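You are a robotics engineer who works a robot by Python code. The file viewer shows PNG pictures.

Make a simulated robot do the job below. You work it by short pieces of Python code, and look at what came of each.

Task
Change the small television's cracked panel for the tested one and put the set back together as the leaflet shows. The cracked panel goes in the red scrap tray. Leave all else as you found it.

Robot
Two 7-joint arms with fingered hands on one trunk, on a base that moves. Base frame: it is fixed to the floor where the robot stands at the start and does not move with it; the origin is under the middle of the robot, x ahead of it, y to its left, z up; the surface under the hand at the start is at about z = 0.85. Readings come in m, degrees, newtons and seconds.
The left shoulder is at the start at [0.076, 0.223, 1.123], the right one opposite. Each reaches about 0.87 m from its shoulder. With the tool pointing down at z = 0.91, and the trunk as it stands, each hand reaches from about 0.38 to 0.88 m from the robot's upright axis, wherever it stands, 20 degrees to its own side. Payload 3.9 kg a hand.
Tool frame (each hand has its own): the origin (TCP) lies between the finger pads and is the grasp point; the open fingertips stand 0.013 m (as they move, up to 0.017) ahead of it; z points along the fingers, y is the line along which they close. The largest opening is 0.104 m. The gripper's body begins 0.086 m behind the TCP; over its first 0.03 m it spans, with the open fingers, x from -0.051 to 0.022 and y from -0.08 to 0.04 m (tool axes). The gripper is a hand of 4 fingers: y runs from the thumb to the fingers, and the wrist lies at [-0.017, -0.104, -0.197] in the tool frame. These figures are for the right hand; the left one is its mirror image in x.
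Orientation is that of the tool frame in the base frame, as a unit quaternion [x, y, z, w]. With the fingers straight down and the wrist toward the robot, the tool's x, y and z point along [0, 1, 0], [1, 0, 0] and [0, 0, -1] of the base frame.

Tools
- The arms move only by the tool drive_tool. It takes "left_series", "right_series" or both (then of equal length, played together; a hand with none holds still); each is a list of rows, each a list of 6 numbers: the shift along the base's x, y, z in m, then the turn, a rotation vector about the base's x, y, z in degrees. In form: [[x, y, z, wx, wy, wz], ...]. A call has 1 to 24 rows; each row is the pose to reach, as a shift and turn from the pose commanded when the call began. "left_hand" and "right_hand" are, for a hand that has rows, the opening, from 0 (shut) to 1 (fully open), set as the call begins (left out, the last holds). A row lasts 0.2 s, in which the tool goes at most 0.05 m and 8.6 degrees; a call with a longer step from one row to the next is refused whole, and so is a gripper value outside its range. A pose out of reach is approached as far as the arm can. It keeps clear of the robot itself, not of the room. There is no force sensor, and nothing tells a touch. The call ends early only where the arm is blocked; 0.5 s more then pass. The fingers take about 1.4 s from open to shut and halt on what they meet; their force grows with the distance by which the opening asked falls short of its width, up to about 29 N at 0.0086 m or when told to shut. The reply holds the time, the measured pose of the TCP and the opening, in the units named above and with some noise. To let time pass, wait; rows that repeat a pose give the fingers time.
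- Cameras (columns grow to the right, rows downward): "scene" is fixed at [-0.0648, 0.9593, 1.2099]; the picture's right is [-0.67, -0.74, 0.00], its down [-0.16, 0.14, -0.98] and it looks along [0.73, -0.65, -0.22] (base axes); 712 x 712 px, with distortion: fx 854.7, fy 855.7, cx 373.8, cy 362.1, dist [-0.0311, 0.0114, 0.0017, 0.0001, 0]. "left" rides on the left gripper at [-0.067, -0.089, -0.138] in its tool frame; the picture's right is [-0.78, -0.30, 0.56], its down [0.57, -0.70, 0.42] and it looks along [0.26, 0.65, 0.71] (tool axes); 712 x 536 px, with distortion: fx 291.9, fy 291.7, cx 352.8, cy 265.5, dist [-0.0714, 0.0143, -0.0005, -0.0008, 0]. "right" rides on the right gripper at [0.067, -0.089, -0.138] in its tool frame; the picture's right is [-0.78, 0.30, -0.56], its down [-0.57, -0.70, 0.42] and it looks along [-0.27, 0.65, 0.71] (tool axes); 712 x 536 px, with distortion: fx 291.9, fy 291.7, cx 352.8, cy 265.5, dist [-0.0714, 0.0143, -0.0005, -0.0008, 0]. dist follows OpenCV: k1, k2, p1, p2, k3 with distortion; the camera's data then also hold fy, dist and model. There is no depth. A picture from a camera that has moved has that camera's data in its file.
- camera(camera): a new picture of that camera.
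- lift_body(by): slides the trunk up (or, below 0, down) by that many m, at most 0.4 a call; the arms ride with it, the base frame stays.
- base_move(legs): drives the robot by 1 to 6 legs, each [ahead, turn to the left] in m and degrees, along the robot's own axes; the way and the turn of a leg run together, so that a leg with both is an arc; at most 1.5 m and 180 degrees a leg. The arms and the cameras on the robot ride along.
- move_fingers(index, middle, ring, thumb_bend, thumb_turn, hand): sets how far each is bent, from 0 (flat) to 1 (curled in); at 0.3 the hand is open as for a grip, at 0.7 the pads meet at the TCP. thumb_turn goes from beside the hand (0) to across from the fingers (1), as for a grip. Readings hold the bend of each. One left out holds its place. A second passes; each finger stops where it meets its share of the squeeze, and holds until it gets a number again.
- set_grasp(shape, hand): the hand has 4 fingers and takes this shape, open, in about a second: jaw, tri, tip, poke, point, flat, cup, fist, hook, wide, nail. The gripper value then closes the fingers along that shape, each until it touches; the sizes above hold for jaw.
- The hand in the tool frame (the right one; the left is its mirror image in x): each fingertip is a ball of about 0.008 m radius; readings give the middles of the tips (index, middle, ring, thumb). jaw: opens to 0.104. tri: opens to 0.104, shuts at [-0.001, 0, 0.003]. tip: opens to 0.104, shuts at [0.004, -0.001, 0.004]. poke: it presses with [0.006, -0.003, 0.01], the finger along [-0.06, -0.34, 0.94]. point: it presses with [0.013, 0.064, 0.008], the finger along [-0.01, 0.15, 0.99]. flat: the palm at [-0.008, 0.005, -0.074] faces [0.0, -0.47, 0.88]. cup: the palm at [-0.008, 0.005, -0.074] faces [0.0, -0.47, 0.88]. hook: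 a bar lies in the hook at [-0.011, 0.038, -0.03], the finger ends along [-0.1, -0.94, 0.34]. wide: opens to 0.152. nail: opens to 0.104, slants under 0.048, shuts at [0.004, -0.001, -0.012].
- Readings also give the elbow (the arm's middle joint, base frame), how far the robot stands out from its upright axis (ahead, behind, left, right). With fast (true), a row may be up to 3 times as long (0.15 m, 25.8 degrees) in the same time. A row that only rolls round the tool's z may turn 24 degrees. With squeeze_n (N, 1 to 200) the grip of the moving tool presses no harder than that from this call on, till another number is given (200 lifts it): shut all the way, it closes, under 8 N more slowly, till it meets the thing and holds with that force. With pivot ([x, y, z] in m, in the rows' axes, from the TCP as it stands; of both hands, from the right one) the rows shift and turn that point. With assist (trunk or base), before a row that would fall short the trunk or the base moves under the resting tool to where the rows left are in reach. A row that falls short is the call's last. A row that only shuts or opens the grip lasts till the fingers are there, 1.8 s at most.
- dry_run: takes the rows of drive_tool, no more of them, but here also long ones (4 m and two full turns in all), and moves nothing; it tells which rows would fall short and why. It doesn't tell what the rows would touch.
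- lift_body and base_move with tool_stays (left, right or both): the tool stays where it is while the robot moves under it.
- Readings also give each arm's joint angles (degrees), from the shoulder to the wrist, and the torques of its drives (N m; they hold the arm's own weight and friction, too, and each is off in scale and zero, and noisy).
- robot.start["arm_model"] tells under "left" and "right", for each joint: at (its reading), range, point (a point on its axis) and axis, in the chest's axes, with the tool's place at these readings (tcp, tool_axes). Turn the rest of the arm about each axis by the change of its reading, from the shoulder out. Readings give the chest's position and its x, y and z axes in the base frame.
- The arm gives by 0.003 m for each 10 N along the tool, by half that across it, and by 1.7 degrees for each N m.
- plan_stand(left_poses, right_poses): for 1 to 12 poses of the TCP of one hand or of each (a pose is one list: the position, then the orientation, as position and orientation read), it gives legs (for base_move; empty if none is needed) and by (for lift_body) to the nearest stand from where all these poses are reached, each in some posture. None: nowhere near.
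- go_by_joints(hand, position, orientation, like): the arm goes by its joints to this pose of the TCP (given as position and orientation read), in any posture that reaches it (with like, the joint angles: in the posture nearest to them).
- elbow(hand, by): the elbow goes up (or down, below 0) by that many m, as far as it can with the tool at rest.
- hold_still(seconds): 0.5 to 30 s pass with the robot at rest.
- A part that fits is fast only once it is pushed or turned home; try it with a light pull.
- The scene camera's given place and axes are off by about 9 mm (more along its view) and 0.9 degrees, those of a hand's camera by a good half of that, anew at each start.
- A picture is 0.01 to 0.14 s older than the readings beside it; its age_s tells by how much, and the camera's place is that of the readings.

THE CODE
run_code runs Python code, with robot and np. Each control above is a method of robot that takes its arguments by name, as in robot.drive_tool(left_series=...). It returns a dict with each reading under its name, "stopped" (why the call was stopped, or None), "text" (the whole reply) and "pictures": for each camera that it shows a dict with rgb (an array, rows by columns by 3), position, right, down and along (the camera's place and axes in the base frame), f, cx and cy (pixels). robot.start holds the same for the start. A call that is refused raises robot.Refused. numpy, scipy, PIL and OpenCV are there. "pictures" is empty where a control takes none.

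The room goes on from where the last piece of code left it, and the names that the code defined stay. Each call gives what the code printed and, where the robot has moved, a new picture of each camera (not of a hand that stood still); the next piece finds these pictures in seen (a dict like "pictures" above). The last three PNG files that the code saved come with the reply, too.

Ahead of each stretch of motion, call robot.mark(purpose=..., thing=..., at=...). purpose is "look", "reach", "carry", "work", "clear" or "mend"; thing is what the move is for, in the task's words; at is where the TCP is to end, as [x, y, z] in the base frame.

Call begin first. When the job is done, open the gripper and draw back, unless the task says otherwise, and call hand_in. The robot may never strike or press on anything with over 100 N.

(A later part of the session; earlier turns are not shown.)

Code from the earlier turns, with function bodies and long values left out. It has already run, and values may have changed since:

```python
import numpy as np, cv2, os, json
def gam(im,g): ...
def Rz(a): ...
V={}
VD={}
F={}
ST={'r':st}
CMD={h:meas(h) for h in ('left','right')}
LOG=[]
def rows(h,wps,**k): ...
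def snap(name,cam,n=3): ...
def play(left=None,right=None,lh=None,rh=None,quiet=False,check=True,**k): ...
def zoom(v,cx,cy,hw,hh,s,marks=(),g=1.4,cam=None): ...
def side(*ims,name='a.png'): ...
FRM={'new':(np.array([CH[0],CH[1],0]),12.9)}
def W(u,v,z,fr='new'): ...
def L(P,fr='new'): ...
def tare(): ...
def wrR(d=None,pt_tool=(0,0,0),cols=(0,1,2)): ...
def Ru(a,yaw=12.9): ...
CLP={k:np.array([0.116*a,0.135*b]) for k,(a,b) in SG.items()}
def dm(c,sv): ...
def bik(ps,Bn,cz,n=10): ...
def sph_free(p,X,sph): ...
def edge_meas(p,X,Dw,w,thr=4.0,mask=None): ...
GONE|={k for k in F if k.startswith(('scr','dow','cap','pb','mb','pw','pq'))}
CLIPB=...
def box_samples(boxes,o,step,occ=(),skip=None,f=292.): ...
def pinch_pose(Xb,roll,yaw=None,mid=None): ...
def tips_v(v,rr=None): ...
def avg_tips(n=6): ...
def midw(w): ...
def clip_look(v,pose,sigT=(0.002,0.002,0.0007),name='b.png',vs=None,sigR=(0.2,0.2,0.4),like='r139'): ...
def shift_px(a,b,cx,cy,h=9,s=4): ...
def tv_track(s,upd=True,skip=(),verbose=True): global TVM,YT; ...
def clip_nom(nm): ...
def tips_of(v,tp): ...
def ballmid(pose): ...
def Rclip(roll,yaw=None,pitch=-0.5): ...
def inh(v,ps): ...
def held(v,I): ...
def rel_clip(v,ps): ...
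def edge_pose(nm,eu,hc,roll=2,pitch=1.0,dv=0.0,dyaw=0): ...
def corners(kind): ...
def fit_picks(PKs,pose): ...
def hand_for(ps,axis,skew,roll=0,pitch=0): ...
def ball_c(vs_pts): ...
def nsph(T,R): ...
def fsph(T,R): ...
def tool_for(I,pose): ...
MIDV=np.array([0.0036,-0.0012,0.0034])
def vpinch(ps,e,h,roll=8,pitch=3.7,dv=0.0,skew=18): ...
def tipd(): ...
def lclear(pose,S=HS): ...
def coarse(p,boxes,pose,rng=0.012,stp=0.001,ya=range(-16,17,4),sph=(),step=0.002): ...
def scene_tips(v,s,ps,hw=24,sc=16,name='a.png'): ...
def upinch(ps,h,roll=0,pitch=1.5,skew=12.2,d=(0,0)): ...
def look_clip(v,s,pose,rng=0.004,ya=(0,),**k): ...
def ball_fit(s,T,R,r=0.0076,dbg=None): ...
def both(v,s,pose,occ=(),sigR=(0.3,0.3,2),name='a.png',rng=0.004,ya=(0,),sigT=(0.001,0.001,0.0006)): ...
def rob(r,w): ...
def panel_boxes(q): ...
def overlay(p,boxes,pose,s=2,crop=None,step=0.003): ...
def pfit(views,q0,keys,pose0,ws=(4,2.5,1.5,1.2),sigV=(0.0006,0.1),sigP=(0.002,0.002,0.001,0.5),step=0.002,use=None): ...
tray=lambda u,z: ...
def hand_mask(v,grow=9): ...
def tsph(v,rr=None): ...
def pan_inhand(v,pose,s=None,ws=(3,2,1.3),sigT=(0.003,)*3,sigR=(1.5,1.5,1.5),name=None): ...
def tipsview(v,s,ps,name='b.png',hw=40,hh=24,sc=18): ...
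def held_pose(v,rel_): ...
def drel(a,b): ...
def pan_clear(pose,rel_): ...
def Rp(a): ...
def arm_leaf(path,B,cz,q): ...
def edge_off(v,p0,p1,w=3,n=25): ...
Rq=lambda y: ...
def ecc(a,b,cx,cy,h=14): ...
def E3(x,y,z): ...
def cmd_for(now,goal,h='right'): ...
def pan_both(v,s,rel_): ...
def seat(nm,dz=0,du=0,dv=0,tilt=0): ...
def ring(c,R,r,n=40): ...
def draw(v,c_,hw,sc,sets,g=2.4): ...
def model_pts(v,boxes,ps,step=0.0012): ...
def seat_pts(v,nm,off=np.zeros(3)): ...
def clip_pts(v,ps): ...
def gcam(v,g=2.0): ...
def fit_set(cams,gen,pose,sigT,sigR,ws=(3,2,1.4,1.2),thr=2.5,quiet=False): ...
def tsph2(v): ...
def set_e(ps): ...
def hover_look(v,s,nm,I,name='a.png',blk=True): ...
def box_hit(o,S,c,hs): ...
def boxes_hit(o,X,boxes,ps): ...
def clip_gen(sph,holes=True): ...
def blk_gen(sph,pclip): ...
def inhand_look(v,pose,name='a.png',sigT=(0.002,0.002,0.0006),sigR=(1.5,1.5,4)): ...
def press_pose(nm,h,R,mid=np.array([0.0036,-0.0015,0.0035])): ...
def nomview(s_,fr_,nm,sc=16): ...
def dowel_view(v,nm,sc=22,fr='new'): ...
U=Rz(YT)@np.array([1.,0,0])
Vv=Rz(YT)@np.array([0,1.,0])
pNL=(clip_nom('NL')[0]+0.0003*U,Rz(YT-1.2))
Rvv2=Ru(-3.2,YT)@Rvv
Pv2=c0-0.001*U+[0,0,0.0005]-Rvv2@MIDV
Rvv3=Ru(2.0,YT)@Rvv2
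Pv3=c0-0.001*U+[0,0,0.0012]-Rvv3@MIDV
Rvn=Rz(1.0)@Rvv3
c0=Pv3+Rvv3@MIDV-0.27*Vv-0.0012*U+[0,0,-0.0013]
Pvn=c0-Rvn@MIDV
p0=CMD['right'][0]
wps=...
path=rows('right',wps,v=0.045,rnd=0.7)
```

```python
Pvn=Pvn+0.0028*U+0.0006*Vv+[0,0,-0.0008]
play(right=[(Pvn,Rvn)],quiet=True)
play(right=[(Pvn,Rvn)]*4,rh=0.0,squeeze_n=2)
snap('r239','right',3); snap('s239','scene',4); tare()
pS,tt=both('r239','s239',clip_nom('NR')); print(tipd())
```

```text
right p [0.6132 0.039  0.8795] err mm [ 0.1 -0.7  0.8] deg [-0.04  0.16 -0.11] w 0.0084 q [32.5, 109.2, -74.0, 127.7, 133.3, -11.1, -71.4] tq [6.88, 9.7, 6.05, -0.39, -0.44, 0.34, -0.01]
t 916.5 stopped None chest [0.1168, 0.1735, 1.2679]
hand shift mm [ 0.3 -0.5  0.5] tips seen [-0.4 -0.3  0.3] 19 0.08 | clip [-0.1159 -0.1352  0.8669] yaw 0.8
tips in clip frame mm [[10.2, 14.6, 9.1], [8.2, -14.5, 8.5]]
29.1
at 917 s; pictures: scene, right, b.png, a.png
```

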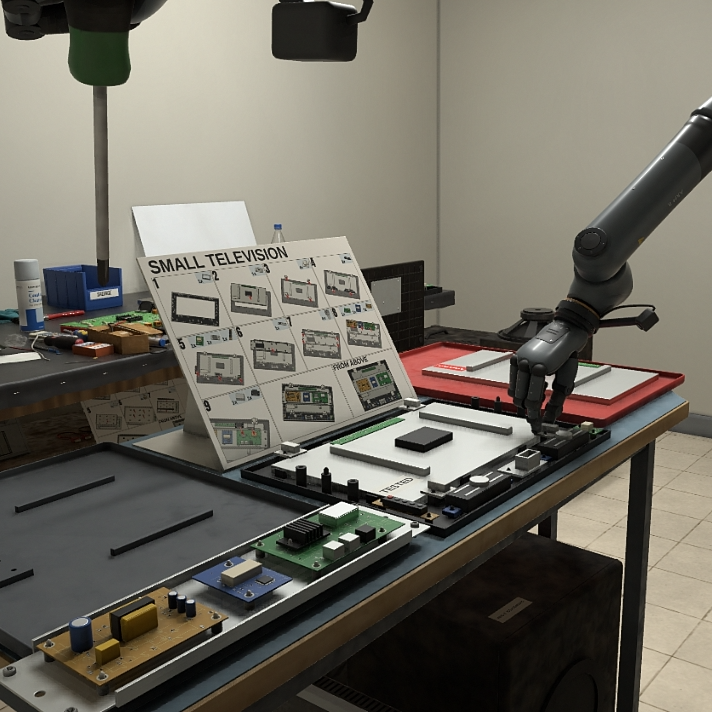

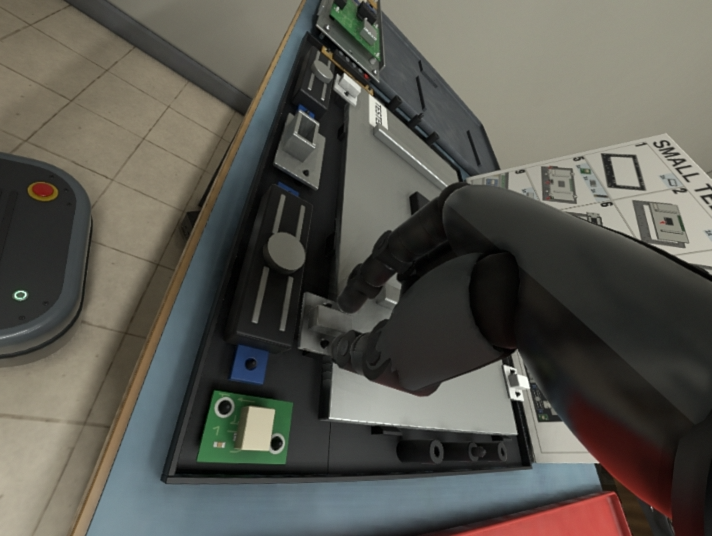

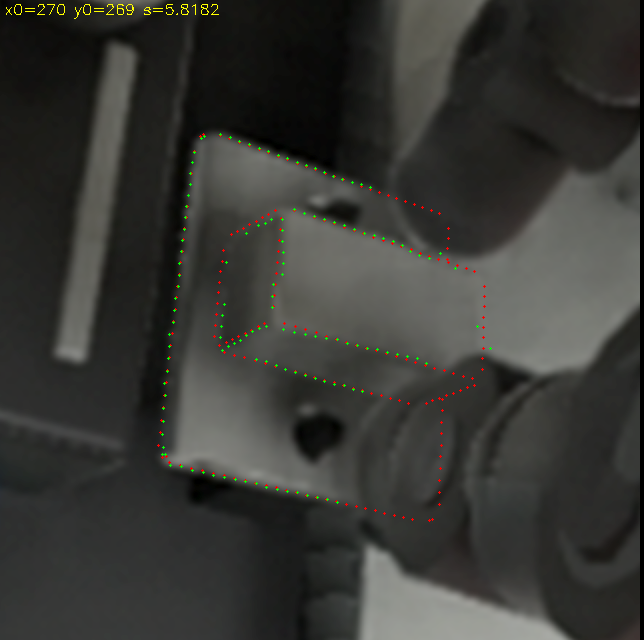

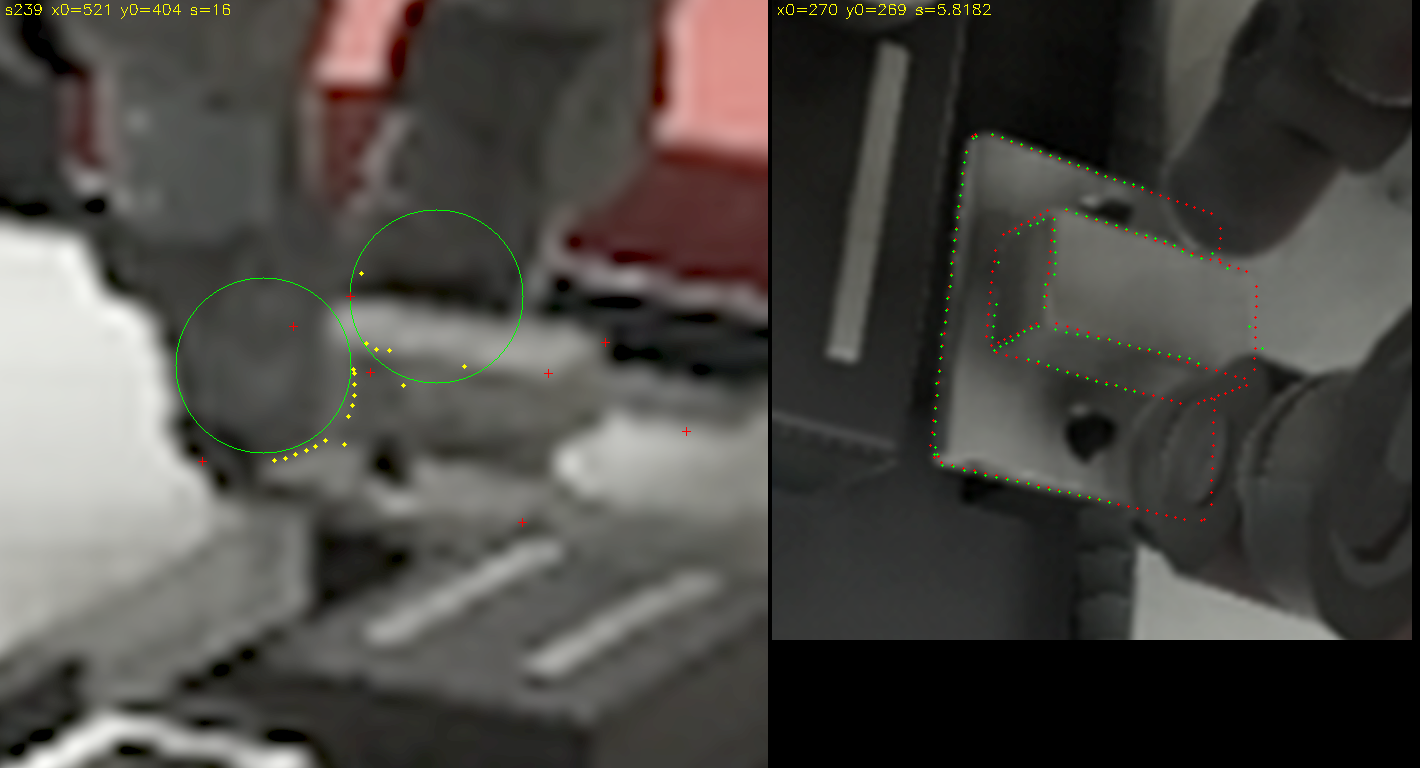

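```python
for t in LOG[-3:]: print(t[:1500]); print('---')
print(ST['r']['right_fingertips'], ST['r']['right_bend'], tipd())
print([k for k in V][-14:])
print(CLIPB, CLP)
```

```text
time_s: 914.7
left_position: [0.3435, 0.8494, 1.3032]
left_orientation: [0.687, 0.301, 0.566, -0.343]
left_width: 0.0142
left_shape: fingers
left_bend: [0.99, 1.0, 1.0, 1.0, 0.99]
left_fingertips: [[-0.0076, -0.0032, -0.0549], [0.0105, -0.0093, -0.0549], [0.0299, -0.0088, -0.0599], [-0.0058, -0.0123, -0.027]]
left_joint angles: [119.8, 143.7, -120.1, 115.7, -44.2, 21.5, 41.0]
left_joint torques: [4.08, -6.09, 9.43, 0.04, 0.95, -0.76, 0.08]
left_elbow: [-0.1348, 0.5774, 1.2863]
right_position: [0.6107, 0.0378, 0.8802]
right_orientation: [0.076, 0.996, 0.023, 0.047]
right_width: 0.0168
right_shape: tip
right_bend: [0.64, 0.93, 0.95, 0.64, 1.0]
right_fingertips: [[0.0088, 0.0161, 0.0037], [-0.0112, -0.0024, -0.0468], [-0.0297, -0.007, -0.054], [-0.001, -0.0166, 0.0038]]
right_joint angles: [32.4, 109.7, -74.2, 128.2, 134.1, -10.9, -72.3]
right_joint torques: [6.67, 11.2, 6.13, 0.01, -0.48, 0.33, -0.04]
right_elbow: [0.4352, -0.2264, 1.3465]
right joints allow a turn about the tool's z of: [0.0, -190.0]
trunk travel left (down, up): [-0.723, 0.217]
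robot x, y, heading: [0.1158, 0.1733, 27.9]
stands out: [0.516, 0.242, 0.592, 0.573]
chest position: [0.1173, 0.1735, 1.2679]
chest axes: [[0.8847, 0.4661, -0.0002], [-0.4661, 0.8847, -0.0001], [0.0001, 0.0002, 1.0]]
---
time_s: 915.4
left_position: [0.3435, 0.8493, 1.3032]
left_orientation: [0.687, 0.301, 0.566, -0.343]
left_width: 0.0141
left_shape: fingers
left_bend: [0.99, 1.0, 1.0, 1.0, 0.99]
left_fingertips: [[-0.0076, -0.0032, -0.0549], [0.0105, -0.0093, -0.0549], [0.0299, -0.0088, -0.0599], [-0.0058, -0.0123, -0.027]]
left_joint angles: [119.8, 143.7, -120.1, 115.7, -44.2, 21.5, 41.0]
left_joint torques: [4.16, -5.7, 9.47, -0.04, 0.94, -0.77, 0.1]
left_elbow: [-0.1348, 0.5774, 1.2863]
right_position: [0.6141, 0.0393, 0.8785]
right_orientation: [0.076, 0.996, 0.023, 0.047]
right_width: 0.0169
right_shape: tip
right_bend: [0.64, 0.93, 0.95, 0.64, 1.0]
right_fingertips: [[0.0088, 0.0161, 0.0037], [-0.0112, -0.0024, -0.0468], [-0.0297, -0.007, -0.054], [-0.0001, -0.0174, 0.0033]]
right_joint angles: [32.5, 109.1, -74.1, 127.7, 133.2, -11.2, -71.4]
right_joint torques: [7.86, 10.96, 6.17, -0.35, -0.5, 0.44, -0.07]
right_elbow: [0.4354, -0.2269, 1.3457]
right joints allow a turn about the tool's z of: [0.0, -190.0]
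trunk travel left (down, up): [-0.723, 0.217]
robot x, y, heading: [0.1158, 0.1733, 27.9]
stands out: [0.516, 0.242, 0.592, 0.574]
chest position: [0.1173, 0.1734, 1.2679]
chest axes: [[0.8848, 0.466, -0.0002], [-0.466, 0.8848, -0.0001], [0.0001, 0.0002, 1.0]]
---
time_s: 916.5
left_position: [0.343, 0.8494, 1.3033]
left_orientation: [0.687, 0.301, 0.566, -0.343]
left_width: 0.0141
left_shape: fingers
left_bend: [0.99, 1.0, 1.0, 1.0, 0.99]
left_fingertips: [[-0.0076, -0.0032, -0.0549], [0.0105, -0.0093, -0.0549], [0.0299, -0.0088, -0.0599], [-0.0058, -0.0123, -0.027]]
left_joint angles: [119.8, 143.7, -120.1, 115.7, -44.2, 21.5, 41.0]
left_joint torques: [4.29, -5.78, 9.53, 0.01, 0.93, -0.74, 0.09]
left_elbow: [-0.1348, 0.5774, 1.2863]
right_position: [0.6132, 0.039, 0.8795]
right_orientation: [0.076, 0.996, 0.023, 0.047]
right_width: 0.0084
right_shape: tip
right_bend: [0.64, 0.95, 0.97, 0.68, 1.0]
right_fingertips: [[0.0076, 0.0141, 0.0047], [-0.0108, -0.0037, -0.0488], [-0.0293, -0.0071, -0.0579], [0.0001, -0.014, 0.0044]]
right_joint angles: [32.5, 109.2, -74.0, 127.7, 133.3, -11.1, -71.4]
right_joint torques: [6.88, 9.7, 6.05, -0.39, -0.44, 0.34, -0.01]
right_elbow: [0.4359, -0.2258, 1.3457]
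right joints allow a turn about the tool's z of: [0.0, -190.0]
trunk travel left (down, up): [-0.723, 0.217]
robot x, y, heading: [0.1158, 0.1733, 27.9]
stands out: [0.515, 0.242, 0.592, 0.574]
chest position: [0.1168, 0.1735, 1.2679]
chest axes: [[0.8847, 0.4661, 0.0001], [-0.4661, 0.8847, -0.0003], [-0.0003, 0.0002, 1.0]]
---
[[0.0076, 0.0141, 0.0047], [-0.0108, -0.0037, -0.0488], [-0.0293, -0.0071, -0.0579], [0.0001, -0.014, 0.0044]] [0.64, 0.95, 0.97, 0.68, 1.0] 29.1
['r233', 's233', 'r234', 's234', 'r235', 's235', 'r236', 's236', 'r237', 's237', 'r238', 's238', 'r239', 's239']
[(array([ 0.     ,  0.     , -0.00125]), array([0.015  , 0.016  , 0.00125])), (array([0.   , 0.   , 0.005]), array([0.012 , 0.0055, 0.005 ]))] {'NL': array([-0.116,  0.135]), 'NR': array([-0.116, -0.135]), 'FL': array([0.116, 0.135]), 'FR': array([ 0.116, -0.135])}
at 917 s; pictures: none, as the robot has not moved
```

```python
robot.mark(purpose='work',thing='near-right clip (light pull check)',at=[float(x) for x in Pvn+[0,0,0.005]])
rr=play(right=[(Pvn+[0,0,0.0012*(i+1)/5],Rvn) for i in range(5)],check=False)
print(tipd(), rr['right_fingertips'], rr['right_bend'])
snap('r240','right',3); snap('s240','scene',4)
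tv_track('s240',upd=False)
print(np.round([(L(t)-np.r_[CLP['NR'],0.8667])*1e3 for t in tips_v('r240')[[0,3]]],1))
from PIL import Image
Image.fromarray(np.hstack([np.array(nomview('s228','new','NR')),np.array(nomview('s240','new','NR'))])).save('/tmp/a.png')
```

```text
right p [0.6128 0.0392 0.8797] err mm [-0.3 -0.5 -0.2] deg [-0.04  0.16 -0.11] w 0.0084 q [32.5, 109.2, -74.0, 127.9, 132.7, -11.1, -70.8] tq [7.82, 10.01, 6.73, -0.66, -0.49, 0.36, -0.01]
t 917.6 stopped None chest [0.117, 0.1733, 1.2679]
29.0 [[0.0076, 0.0141, 0.0047], [-0.0109, -0.0031, -0.0499], [-0.0293, -0.0071, -0.0579], [-0.0009, -0.0136, 0.0035]] [0.65, 0.95, 0.97, 0.68, 1.0]
set moved mm [-12.5   -6.54] deg -3.293 n 7 med 0.24 max 1.07
[[  9.6  15.3   9. ]
 [  8.9 -13.7   9.5]]
at 918 s; pictures: scene, a.png
```

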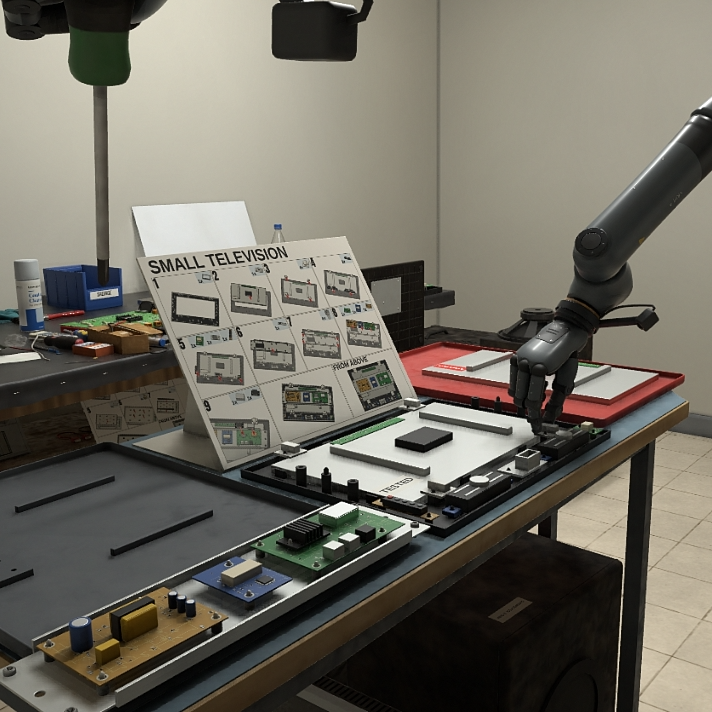

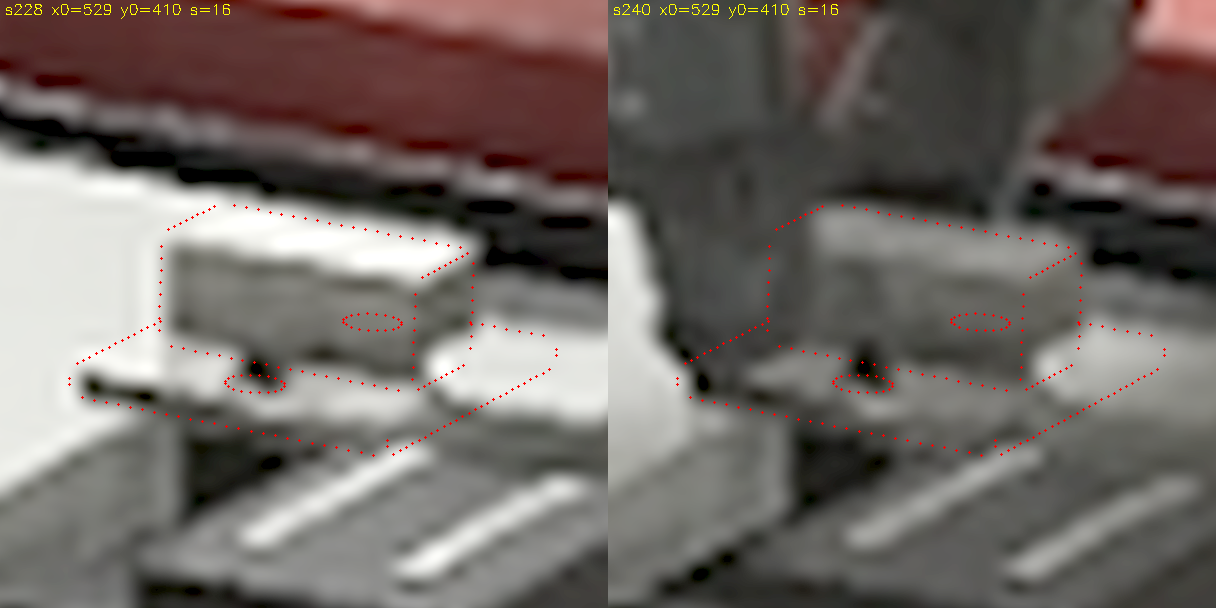

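```python
rr=play(right=[(Pvn+[0,0,0.0012+0.0013*(i+1)/5],Rvn) for i in range(5)],check=False)
print(tipd(), rr['right_fingertips'], rr['right_bend'])
snap('r241','right',3); snap('s241','scene',4)
print(np.round([(L(t)-np.r_[CLP['NR'],0.8667])*1e3 for t in tips_v('r241')[[0,3]]],1))
Image.fromarray(np.hstack([np.array(nomview('s240','new','NR')),np.array(nomview('s241','new','NR'))])).save('/tmp/a.png')
```

```text
right p [0.6137 0.0402 0.8816] err mm [0.6 0.5 0.4] deg [-0.04  0.16 -0.11] w 0.0081 q [32.5, 109.3, -74.0, 128.0, 132.7, -11.2, -70.7] tq [7.65, 10.61, 7.3, -0.26, -0.28, 0.36, 0.03]
t 919.0 stopped None chest [0.1172, 0.1731, 1.2679]
26.3 [[0.0077, 0.0121, 0.0036], [-0.0109, -0.0031, -0.0499], [-0.0299, -0.0072, -0.0579], [-0.0007, -0.0128, 0.0041]] [0.67, 0.95, 0.98, 0.68, 1.0]
[[  8.8  13.9  11. ]
 [  9.  -12.4  10. ]]
at 919 s; pictures: scene, a.png
```

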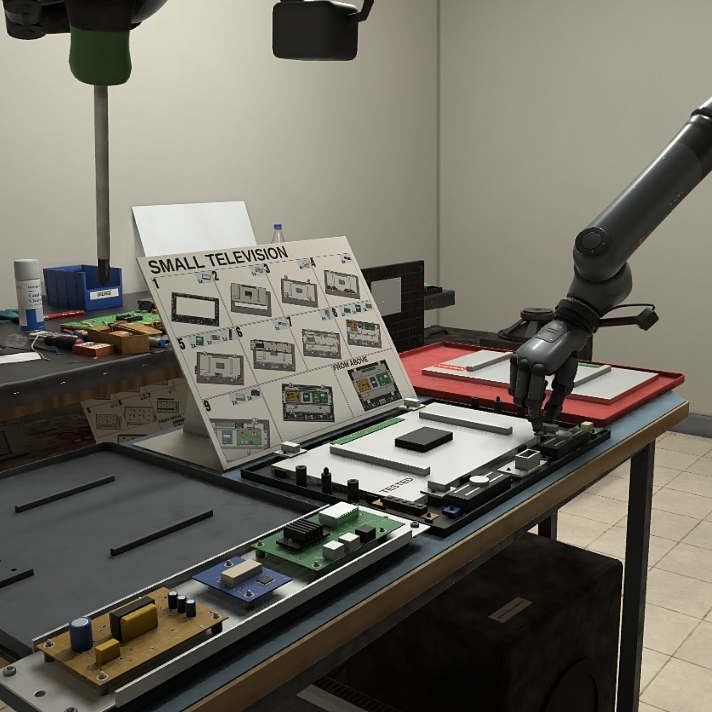

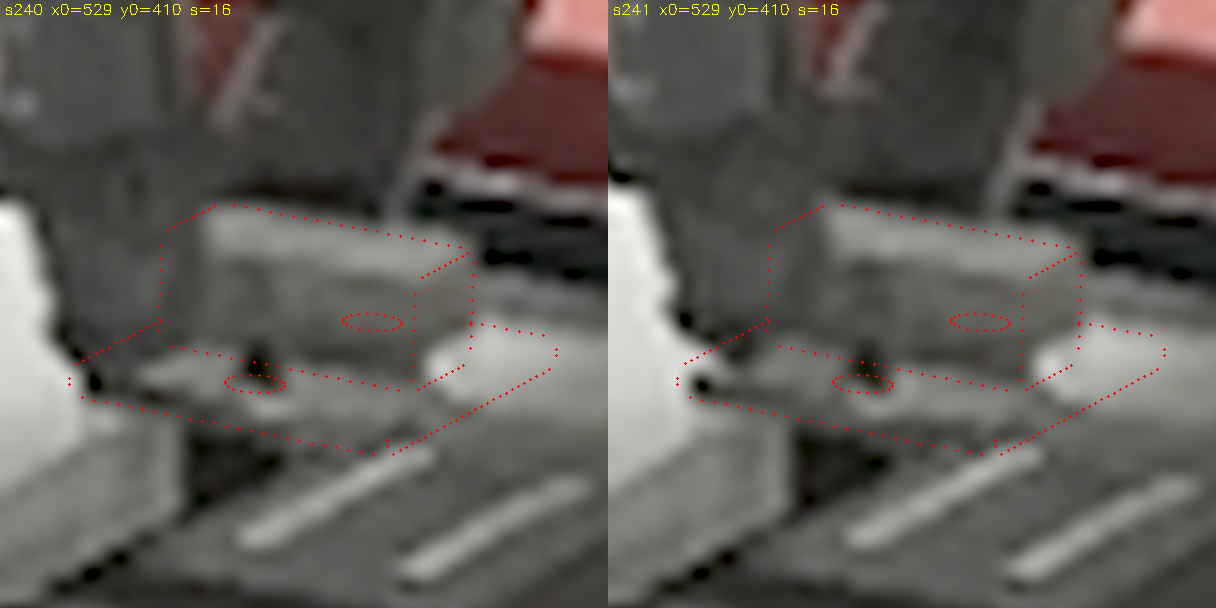

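```python
rr=play(right=[(Pvn+[0,0,0.0025+0.0030*(i+1)/4],Rvn) for i in range(4)],check=False)
print(tipd(), rr['right_fingertips'], rr['right_bend'])
snap('r242','right',3); snap('s242','scene',4)
print(np.round([(L(t)-np.r_[CLP['NR'],0.8667])*1e3 for t in tips_v('r242')[[0,3]]],1))
Image.fromarray(np.hstack([np.array(nomview('s241','new','NR')),np.array(nomview('s242','new','NR'))])).save('/tmp/a.png')
```

```text
right p [0.6137 0.0393 0.8825] err mm [ 0.6 -0.4 -1.7] deg [-0.04  0.16 -0.11] w 0.0084 q [32.6, 109.6, -73.8, 128.0, 133.1, -11.4, -70.9] tq [8.78, 9.87, 7.15, -0.2, -0.42, 0.38, -0.02]
t 920.0 stopped None chest [0.1171, 0.1733, 1.2679]
26.2 [[0.0077, 0.0121, 0.0036], [-0.0109, -0.0031, -0.0499], [-0.0299, -0.0072, -0.0579], [0.0, -0.0129, 0.0032]] [0.67, 0.95, 0.98, 0.68, 1.0]
[[  9.5  13.4  12.7]
 [  9.  -12.8  12.5]]
at 920 s; pictures: scene, a.png
```

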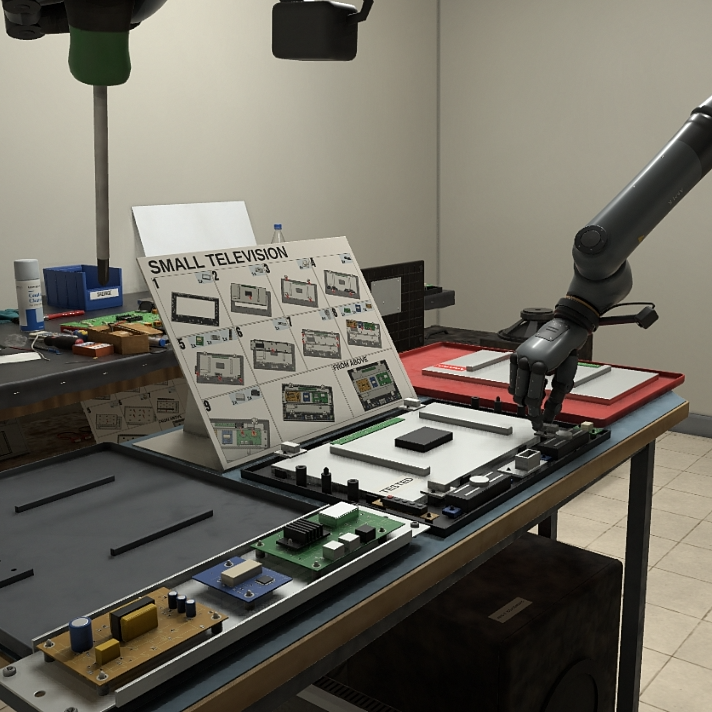

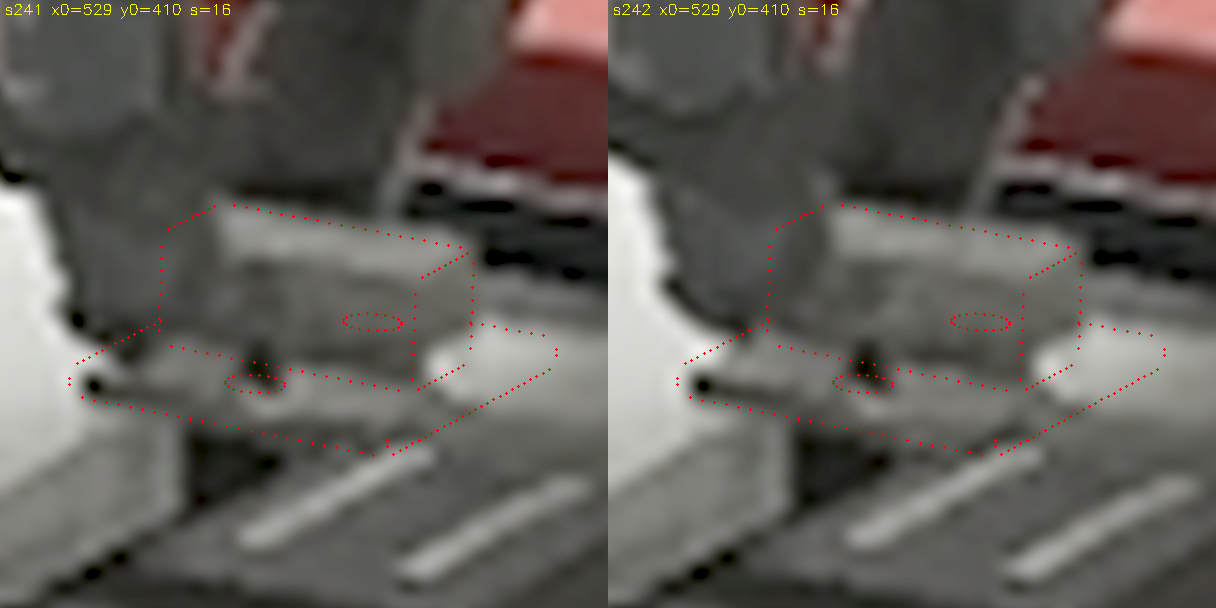

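```python
print(list(V))
print(FRM)
print(GONE if len(str(GONE))<3000 else list(GONE))
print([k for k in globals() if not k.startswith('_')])
```

```text
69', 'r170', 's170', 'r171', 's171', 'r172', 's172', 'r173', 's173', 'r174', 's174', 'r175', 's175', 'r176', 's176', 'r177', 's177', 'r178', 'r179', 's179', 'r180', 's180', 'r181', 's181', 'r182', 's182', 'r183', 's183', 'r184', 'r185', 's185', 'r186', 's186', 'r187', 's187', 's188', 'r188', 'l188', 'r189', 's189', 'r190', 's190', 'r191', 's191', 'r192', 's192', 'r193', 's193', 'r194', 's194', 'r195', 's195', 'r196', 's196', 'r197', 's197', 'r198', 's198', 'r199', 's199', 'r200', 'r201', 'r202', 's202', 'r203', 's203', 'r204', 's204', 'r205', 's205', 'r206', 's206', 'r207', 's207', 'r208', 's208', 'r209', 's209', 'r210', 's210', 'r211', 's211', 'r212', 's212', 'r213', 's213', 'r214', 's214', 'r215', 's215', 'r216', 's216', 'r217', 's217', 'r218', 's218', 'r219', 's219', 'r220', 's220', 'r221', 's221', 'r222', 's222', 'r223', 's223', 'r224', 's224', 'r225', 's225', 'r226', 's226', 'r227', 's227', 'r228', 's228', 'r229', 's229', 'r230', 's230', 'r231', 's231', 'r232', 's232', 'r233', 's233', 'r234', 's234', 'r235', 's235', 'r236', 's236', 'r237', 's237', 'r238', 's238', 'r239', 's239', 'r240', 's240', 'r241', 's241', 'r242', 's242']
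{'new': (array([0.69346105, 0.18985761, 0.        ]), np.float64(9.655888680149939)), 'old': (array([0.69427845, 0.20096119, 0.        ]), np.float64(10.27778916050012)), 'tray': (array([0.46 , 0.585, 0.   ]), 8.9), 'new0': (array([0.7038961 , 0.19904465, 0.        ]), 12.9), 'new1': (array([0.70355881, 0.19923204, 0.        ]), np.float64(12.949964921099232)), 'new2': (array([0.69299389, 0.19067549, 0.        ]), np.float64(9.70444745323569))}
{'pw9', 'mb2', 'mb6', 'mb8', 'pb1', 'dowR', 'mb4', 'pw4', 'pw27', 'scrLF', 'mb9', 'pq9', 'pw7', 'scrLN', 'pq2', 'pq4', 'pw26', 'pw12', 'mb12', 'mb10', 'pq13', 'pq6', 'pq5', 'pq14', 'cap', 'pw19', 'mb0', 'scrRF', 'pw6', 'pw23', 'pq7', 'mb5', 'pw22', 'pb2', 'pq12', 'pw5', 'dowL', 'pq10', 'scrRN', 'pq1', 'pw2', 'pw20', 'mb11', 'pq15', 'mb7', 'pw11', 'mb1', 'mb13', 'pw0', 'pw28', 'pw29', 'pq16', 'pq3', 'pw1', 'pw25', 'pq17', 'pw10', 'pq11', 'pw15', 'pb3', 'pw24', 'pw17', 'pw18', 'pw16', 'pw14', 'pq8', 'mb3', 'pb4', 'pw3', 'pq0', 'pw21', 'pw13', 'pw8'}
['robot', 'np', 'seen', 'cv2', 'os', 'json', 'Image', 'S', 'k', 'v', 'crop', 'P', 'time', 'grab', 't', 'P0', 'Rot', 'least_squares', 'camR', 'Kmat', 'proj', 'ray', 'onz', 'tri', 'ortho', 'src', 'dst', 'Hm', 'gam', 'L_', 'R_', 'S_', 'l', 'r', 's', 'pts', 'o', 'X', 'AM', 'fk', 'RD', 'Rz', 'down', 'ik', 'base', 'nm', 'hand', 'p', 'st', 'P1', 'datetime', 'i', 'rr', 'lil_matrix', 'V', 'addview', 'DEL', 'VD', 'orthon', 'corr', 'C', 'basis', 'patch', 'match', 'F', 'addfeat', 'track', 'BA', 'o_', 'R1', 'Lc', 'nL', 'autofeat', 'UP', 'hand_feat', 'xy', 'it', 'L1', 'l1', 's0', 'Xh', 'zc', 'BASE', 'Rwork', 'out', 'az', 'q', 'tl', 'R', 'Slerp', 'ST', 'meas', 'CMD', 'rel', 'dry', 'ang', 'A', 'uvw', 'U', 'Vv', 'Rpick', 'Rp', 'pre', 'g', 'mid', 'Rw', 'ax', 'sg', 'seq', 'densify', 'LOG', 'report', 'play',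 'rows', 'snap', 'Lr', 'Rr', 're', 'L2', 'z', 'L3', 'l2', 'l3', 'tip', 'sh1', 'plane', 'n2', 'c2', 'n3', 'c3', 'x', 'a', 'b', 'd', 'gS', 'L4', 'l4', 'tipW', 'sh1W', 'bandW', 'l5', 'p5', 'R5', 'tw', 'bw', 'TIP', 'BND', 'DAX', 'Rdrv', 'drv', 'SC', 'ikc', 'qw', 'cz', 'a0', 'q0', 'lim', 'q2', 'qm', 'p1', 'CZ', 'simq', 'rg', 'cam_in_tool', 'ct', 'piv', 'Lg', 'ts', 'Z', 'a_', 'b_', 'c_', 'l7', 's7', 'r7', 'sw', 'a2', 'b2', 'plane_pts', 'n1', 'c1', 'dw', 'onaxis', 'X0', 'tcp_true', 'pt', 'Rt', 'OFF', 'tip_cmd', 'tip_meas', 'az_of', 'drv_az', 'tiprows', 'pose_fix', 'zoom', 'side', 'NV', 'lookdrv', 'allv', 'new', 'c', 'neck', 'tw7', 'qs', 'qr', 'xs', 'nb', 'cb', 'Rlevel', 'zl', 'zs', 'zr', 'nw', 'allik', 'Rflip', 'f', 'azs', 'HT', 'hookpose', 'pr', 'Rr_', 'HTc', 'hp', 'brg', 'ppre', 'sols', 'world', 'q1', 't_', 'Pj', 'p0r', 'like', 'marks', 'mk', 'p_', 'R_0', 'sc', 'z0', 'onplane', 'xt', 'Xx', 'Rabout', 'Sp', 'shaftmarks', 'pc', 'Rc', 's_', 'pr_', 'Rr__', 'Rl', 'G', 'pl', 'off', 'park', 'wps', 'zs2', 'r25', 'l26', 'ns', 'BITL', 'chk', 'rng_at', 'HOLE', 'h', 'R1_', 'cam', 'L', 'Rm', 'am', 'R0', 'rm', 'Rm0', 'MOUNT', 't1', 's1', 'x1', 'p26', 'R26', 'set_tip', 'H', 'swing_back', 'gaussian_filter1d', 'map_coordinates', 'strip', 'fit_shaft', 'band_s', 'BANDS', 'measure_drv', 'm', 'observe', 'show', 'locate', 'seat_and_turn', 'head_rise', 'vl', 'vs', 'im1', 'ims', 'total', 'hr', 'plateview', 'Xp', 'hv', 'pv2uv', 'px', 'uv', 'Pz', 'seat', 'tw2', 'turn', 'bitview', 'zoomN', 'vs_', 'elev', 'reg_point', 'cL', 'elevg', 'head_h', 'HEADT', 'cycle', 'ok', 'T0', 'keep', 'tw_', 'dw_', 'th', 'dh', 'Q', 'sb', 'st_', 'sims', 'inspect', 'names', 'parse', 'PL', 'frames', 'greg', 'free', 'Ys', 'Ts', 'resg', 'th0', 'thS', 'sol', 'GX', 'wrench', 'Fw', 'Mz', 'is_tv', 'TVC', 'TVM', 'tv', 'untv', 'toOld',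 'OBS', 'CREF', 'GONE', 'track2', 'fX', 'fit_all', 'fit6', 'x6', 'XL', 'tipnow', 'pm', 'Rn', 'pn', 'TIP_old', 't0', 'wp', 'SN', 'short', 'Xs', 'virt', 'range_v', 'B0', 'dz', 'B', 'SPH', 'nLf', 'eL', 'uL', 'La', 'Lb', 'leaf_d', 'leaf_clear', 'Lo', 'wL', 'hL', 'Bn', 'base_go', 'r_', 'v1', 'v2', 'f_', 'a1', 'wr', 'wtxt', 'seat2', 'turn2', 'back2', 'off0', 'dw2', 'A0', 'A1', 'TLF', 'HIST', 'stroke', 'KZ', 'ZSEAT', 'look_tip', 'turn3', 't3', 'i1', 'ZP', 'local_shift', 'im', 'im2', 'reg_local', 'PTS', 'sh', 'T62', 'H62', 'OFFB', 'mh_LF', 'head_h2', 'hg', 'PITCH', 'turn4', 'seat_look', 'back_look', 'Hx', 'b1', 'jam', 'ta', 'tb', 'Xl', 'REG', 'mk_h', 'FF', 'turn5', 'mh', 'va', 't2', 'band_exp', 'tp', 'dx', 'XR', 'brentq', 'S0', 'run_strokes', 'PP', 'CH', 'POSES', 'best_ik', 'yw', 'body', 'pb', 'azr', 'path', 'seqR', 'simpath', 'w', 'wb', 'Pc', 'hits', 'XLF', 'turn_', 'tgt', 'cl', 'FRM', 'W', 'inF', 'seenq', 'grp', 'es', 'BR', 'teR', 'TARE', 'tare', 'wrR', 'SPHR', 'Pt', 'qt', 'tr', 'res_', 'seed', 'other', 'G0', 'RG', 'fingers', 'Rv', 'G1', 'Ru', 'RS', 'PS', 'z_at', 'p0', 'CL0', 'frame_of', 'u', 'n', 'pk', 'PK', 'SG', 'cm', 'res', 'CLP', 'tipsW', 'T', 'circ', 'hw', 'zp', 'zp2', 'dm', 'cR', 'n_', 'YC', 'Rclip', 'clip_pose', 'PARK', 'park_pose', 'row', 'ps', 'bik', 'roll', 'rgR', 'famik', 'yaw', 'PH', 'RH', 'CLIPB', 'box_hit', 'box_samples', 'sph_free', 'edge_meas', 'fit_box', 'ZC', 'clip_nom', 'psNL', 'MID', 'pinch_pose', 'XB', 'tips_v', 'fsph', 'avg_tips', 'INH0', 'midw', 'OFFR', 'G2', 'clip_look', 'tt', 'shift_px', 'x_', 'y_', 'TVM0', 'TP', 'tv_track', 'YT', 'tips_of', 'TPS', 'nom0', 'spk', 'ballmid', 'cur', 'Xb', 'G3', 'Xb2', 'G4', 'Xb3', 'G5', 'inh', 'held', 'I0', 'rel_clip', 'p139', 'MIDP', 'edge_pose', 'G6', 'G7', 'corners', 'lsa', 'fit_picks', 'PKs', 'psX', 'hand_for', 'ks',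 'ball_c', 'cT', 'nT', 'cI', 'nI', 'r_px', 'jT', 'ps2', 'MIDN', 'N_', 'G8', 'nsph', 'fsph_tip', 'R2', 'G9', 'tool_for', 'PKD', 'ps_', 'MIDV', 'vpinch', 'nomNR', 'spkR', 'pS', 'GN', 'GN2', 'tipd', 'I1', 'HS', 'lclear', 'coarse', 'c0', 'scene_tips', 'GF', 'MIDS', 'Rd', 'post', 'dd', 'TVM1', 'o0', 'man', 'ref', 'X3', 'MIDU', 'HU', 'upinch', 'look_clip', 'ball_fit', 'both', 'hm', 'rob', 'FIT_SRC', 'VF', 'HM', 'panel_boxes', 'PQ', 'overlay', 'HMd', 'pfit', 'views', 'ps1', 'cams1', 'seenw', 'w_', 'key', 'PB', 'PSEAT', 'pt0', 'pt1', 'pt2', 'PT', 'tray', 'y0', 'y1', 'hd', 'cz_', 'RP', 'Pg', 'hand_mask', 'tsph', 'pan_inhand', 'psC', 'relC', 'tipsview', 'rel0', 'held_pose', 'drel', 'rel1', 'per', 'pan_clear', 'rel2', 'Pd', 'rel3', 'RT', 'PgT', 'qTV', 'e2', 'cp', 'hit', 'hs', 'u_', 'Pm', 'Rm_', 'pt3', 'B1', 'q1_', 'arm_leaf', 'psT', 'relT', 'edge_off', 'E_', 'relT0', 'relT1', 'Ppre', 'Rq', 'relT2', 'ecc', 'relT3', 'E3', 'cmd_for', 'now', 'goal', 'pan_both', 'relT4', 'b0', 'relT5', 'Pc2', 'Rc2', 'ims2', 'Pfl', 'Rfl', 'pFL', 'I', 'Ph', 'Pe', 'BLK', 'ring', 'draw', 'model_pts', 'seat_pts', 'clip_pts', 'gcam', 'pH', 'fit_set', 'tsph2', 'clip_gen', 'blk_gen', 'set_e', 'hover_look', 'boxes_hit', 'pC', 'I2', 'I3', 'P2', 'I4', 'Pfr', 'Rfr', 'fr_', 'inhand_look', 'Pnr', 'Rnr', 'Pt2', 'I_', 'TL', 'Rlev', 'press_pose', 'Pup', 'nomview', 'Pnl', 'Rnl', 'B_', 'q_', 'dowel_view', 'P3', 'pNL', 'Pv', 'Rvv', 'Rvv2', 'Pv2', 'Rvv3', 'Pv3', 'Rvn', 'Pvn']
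at 920 s; pictures: none, as the robot has not moved
```

```python
for k,v in V.items():
    if k[0]=='r' and 'tcp' in v:
        n=int(''.join(ch for ch in k if ch.isdigit()) or 0)
        if 60<n<140 or n>225:
            print(k,np.round(v['tcp'][0],3),np.round(v['tcp'][1][:,2],2), 'VD' if k in VD else '')
print({k:(F[k] if not isinstance(F[k],dict) else {a:(b if np.size(b)<5 else '..') for a,b in F[k].items()}) for k in ['dowL','dowR','scrLF','scrLN','scrRF','scrRN','pw0']})
```

```text
r121 [ 0.531 -0.386  1.03 ] [ 0. -0. -1.] 
r124 [ 0.771 -0.069  1.03 ] [ 0.  0. -1.] VD
r125 [0.689 0.064 0.995] [-0. -0. -1.] VD
r126 [0.703 0.201 0.881] [-0. -0. -1.] VD
r127 [0.703 0.201 0.884] [-0.  0. -1.] VD
r128 [0.702 0.202 0.892] [-0.01 -0.   -1.  ] VD
r129 [0.704 0.202 0.883] [-0. -0. -1.] VD
r130 [0.692 0.2   0.878] [-0.07 -0.02 -1.  ] VD
r130b [0.692 0.2   0.878] [-0.07 -0.02 -1.  ] 
r131 [0.694 0.2   0.879] [-0.06 -0.01 -1.  ] 
r132 [0.693 0.199 0.887] [-0.07 -0.02 -1.  ] VD
r133 [0.695 0.198 0.91 ] [-0.07 -0.   -1.  ] VD
r134 [0.5   0.6   0.886] [-0.06  0.02 -1.  ] VD
r135 [0.5   0.6   0.886] [-0.06  0.02 -1.  ] VD
r136 [0.499 0.599 0.868] [-0.06  0.02 -1.  ] VD
r137 [0.5   0.598 0.868] [-0.06  0.02 -1.  ] VD
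r138 [0.568 0.305 0.925] [ 0.13  0.03 -0.99] VD
r139 [0.571 0.306 0.896] [ 0.14  0.03 -0.99] VD
r226 [0.608 0.023 0.909] [ 0.01 -0.01 -1.  ] VD
r227 [ 0.653 -0.131  0.868] [ 0.    0.03 -1.  ] VD
r228 [ 0.65  -0.132  0.866] [ 0.    0.02 -1.  ] VD
r229 [0.562 0.3   0.889] [-0.15 -0.03 -0.99] VD
r230 [0.561 0.3   0.881] [-0.14 -0.03 -0.99] VD
r231 [0.558 0.301 0.895] [ 0.02  0.   -1.  ] 
r232 [0.555 0.303 0.889] [ 0.01  0.   -1.  ] 
r233 [0.561 0.301 0.924] [-0.03 -0.   -1.  ] VD
r234 [0.569 0.306 0.879] [ 0.1   0.06 -0.99] VD
r235 [0.57  0.306 0.88 ] [ 0.1   0.01 -0.99] VD
r236 [0.568 0.306 0.88 ] [ 0.1   0.04 -0.99] VD
r237 [0.567 0.305 0.884] [ 0.1   0.04 -0.99] 
r238 [0.611 0.038 0.88 ] [ 0.1   0.04 -0.99] VD
r239 [0.613 0.039 0.88 ] [ 0.1   0.04 -0.99] VD
r240 [0.613 0.039 0.88 ] [ 0.1   0.04 -0.99] 
r241 [0.614 0.04  0.882] [ 0.1   0.04 -0.99] 
r242 [0.614 0.039 0.882] [ 0.1   0.04 -0.99] 
{'dowL': {'X': array([0.65903474, 0.39379812, 0.88342777]), 'auto': False, 'obs': {'l0': array([435.25, 269.75]), 'r0': array([17.21428571, 63.21428571]), 's0': array([319.21428571, 471.21428571]), 'r1': array([122.5, 236.5])}}, 'dowR': {'X': array([0.72895055, 0.00956956, 0.88328287]), 'auto': False, 'obs': {'l0': array([606.75, 108.25]), 'r0': array([318.07142857, 231.21428571])}}, 'scrLF': {'X': array([0.6985086 , 0.40120366, 0.88374084]), 'auto': False, 'obs': {'l0': array([421.5, 256.5]), 'r0': array([46.07142857, 50.35714286]), 's0': array([293.78571429, 464.64285714]), 'r1': array([147.25, 210.5 ])}}, 'scrLN': {'X': array([0.61992204, 0.38662806, 0.88431196]), 'auto': False, 'obs': {'s0': array([346.5       , 478.35714286]), 'r1': array([ 94.5, 265.5]), 'l7': array([629.21428571, 189.21428571]), 'r7': array([ 33.5, 125. ]), 'l11': array([577.68181818, 210.31818182])}}, 'scrRF':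 {'X': array([0.76776005, 0.01703458, 0.88385798]), 'auto': False, 'obs': {'l0': array([584.  , 102.75]), 'r0': array([323.78571429, 212.92857143])}}, 'scrRN': {'X': array([0.69002241, 0.002402  , 0.88306366]), 'auto': False, 'obs': {'l0': array([632. , 114.5]), 'r0': array([311.78571429, 251.21428571])}}, 'pw0': {'X': array([0.66532749, 0.27099491, 0.90397095]), 'n': array([0., 0., 1.]), 'half': 0.006, 'ref': 'l7', 'obs': {'l7': array([476.31565182,  87.8591724 ]), 'l0': array([492.35613663, 218.54695691]), 'l1': array([690.50344759, 169.3471006 ]), 'r1': array([229.33687285, 298.34571766]), 'l11': array([517.90218938, 314.0718763 ]), 'l12': array([508.26502199, 314.53814469]), 'l14': array([467.20545238, 255.01260624]), 'l53': array([405.99403832, 111.69198857])}, 'auto': True}}
at 920 s; pictures: none, as the robot has not moved
```

```python
def tile(vs,n=2,g=1.5):
    ims=[]
    for v in vs:
        im=gam(V[v]['rgb'],g).copy()
        if im.shape[0]!=536: im=im[176:712].copy()
        cv2.putText(im,v,(4,16),0,0.6,(255,255,0),2); ims.append(im)
    while len(ims)%n: ims.append(np.zeros_like(ims[0]))
    return np.vstack([np.hstack(ims[i:i+n]) for i in range(0,len(ims),n)])
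Image.fromarray(tile(['r125','r130','r132','r133'])).save('/tmp/a.png')
Image.fromarray(tile(['s125','s130','s132','s133'])).save('/tmp/b.png')
Image.fromarray(tile(['r134','r137','s134','s137'])).save('/tmp/c.png')
```

```text
at 920 s; pictures: a.png, b.png, c.png
```

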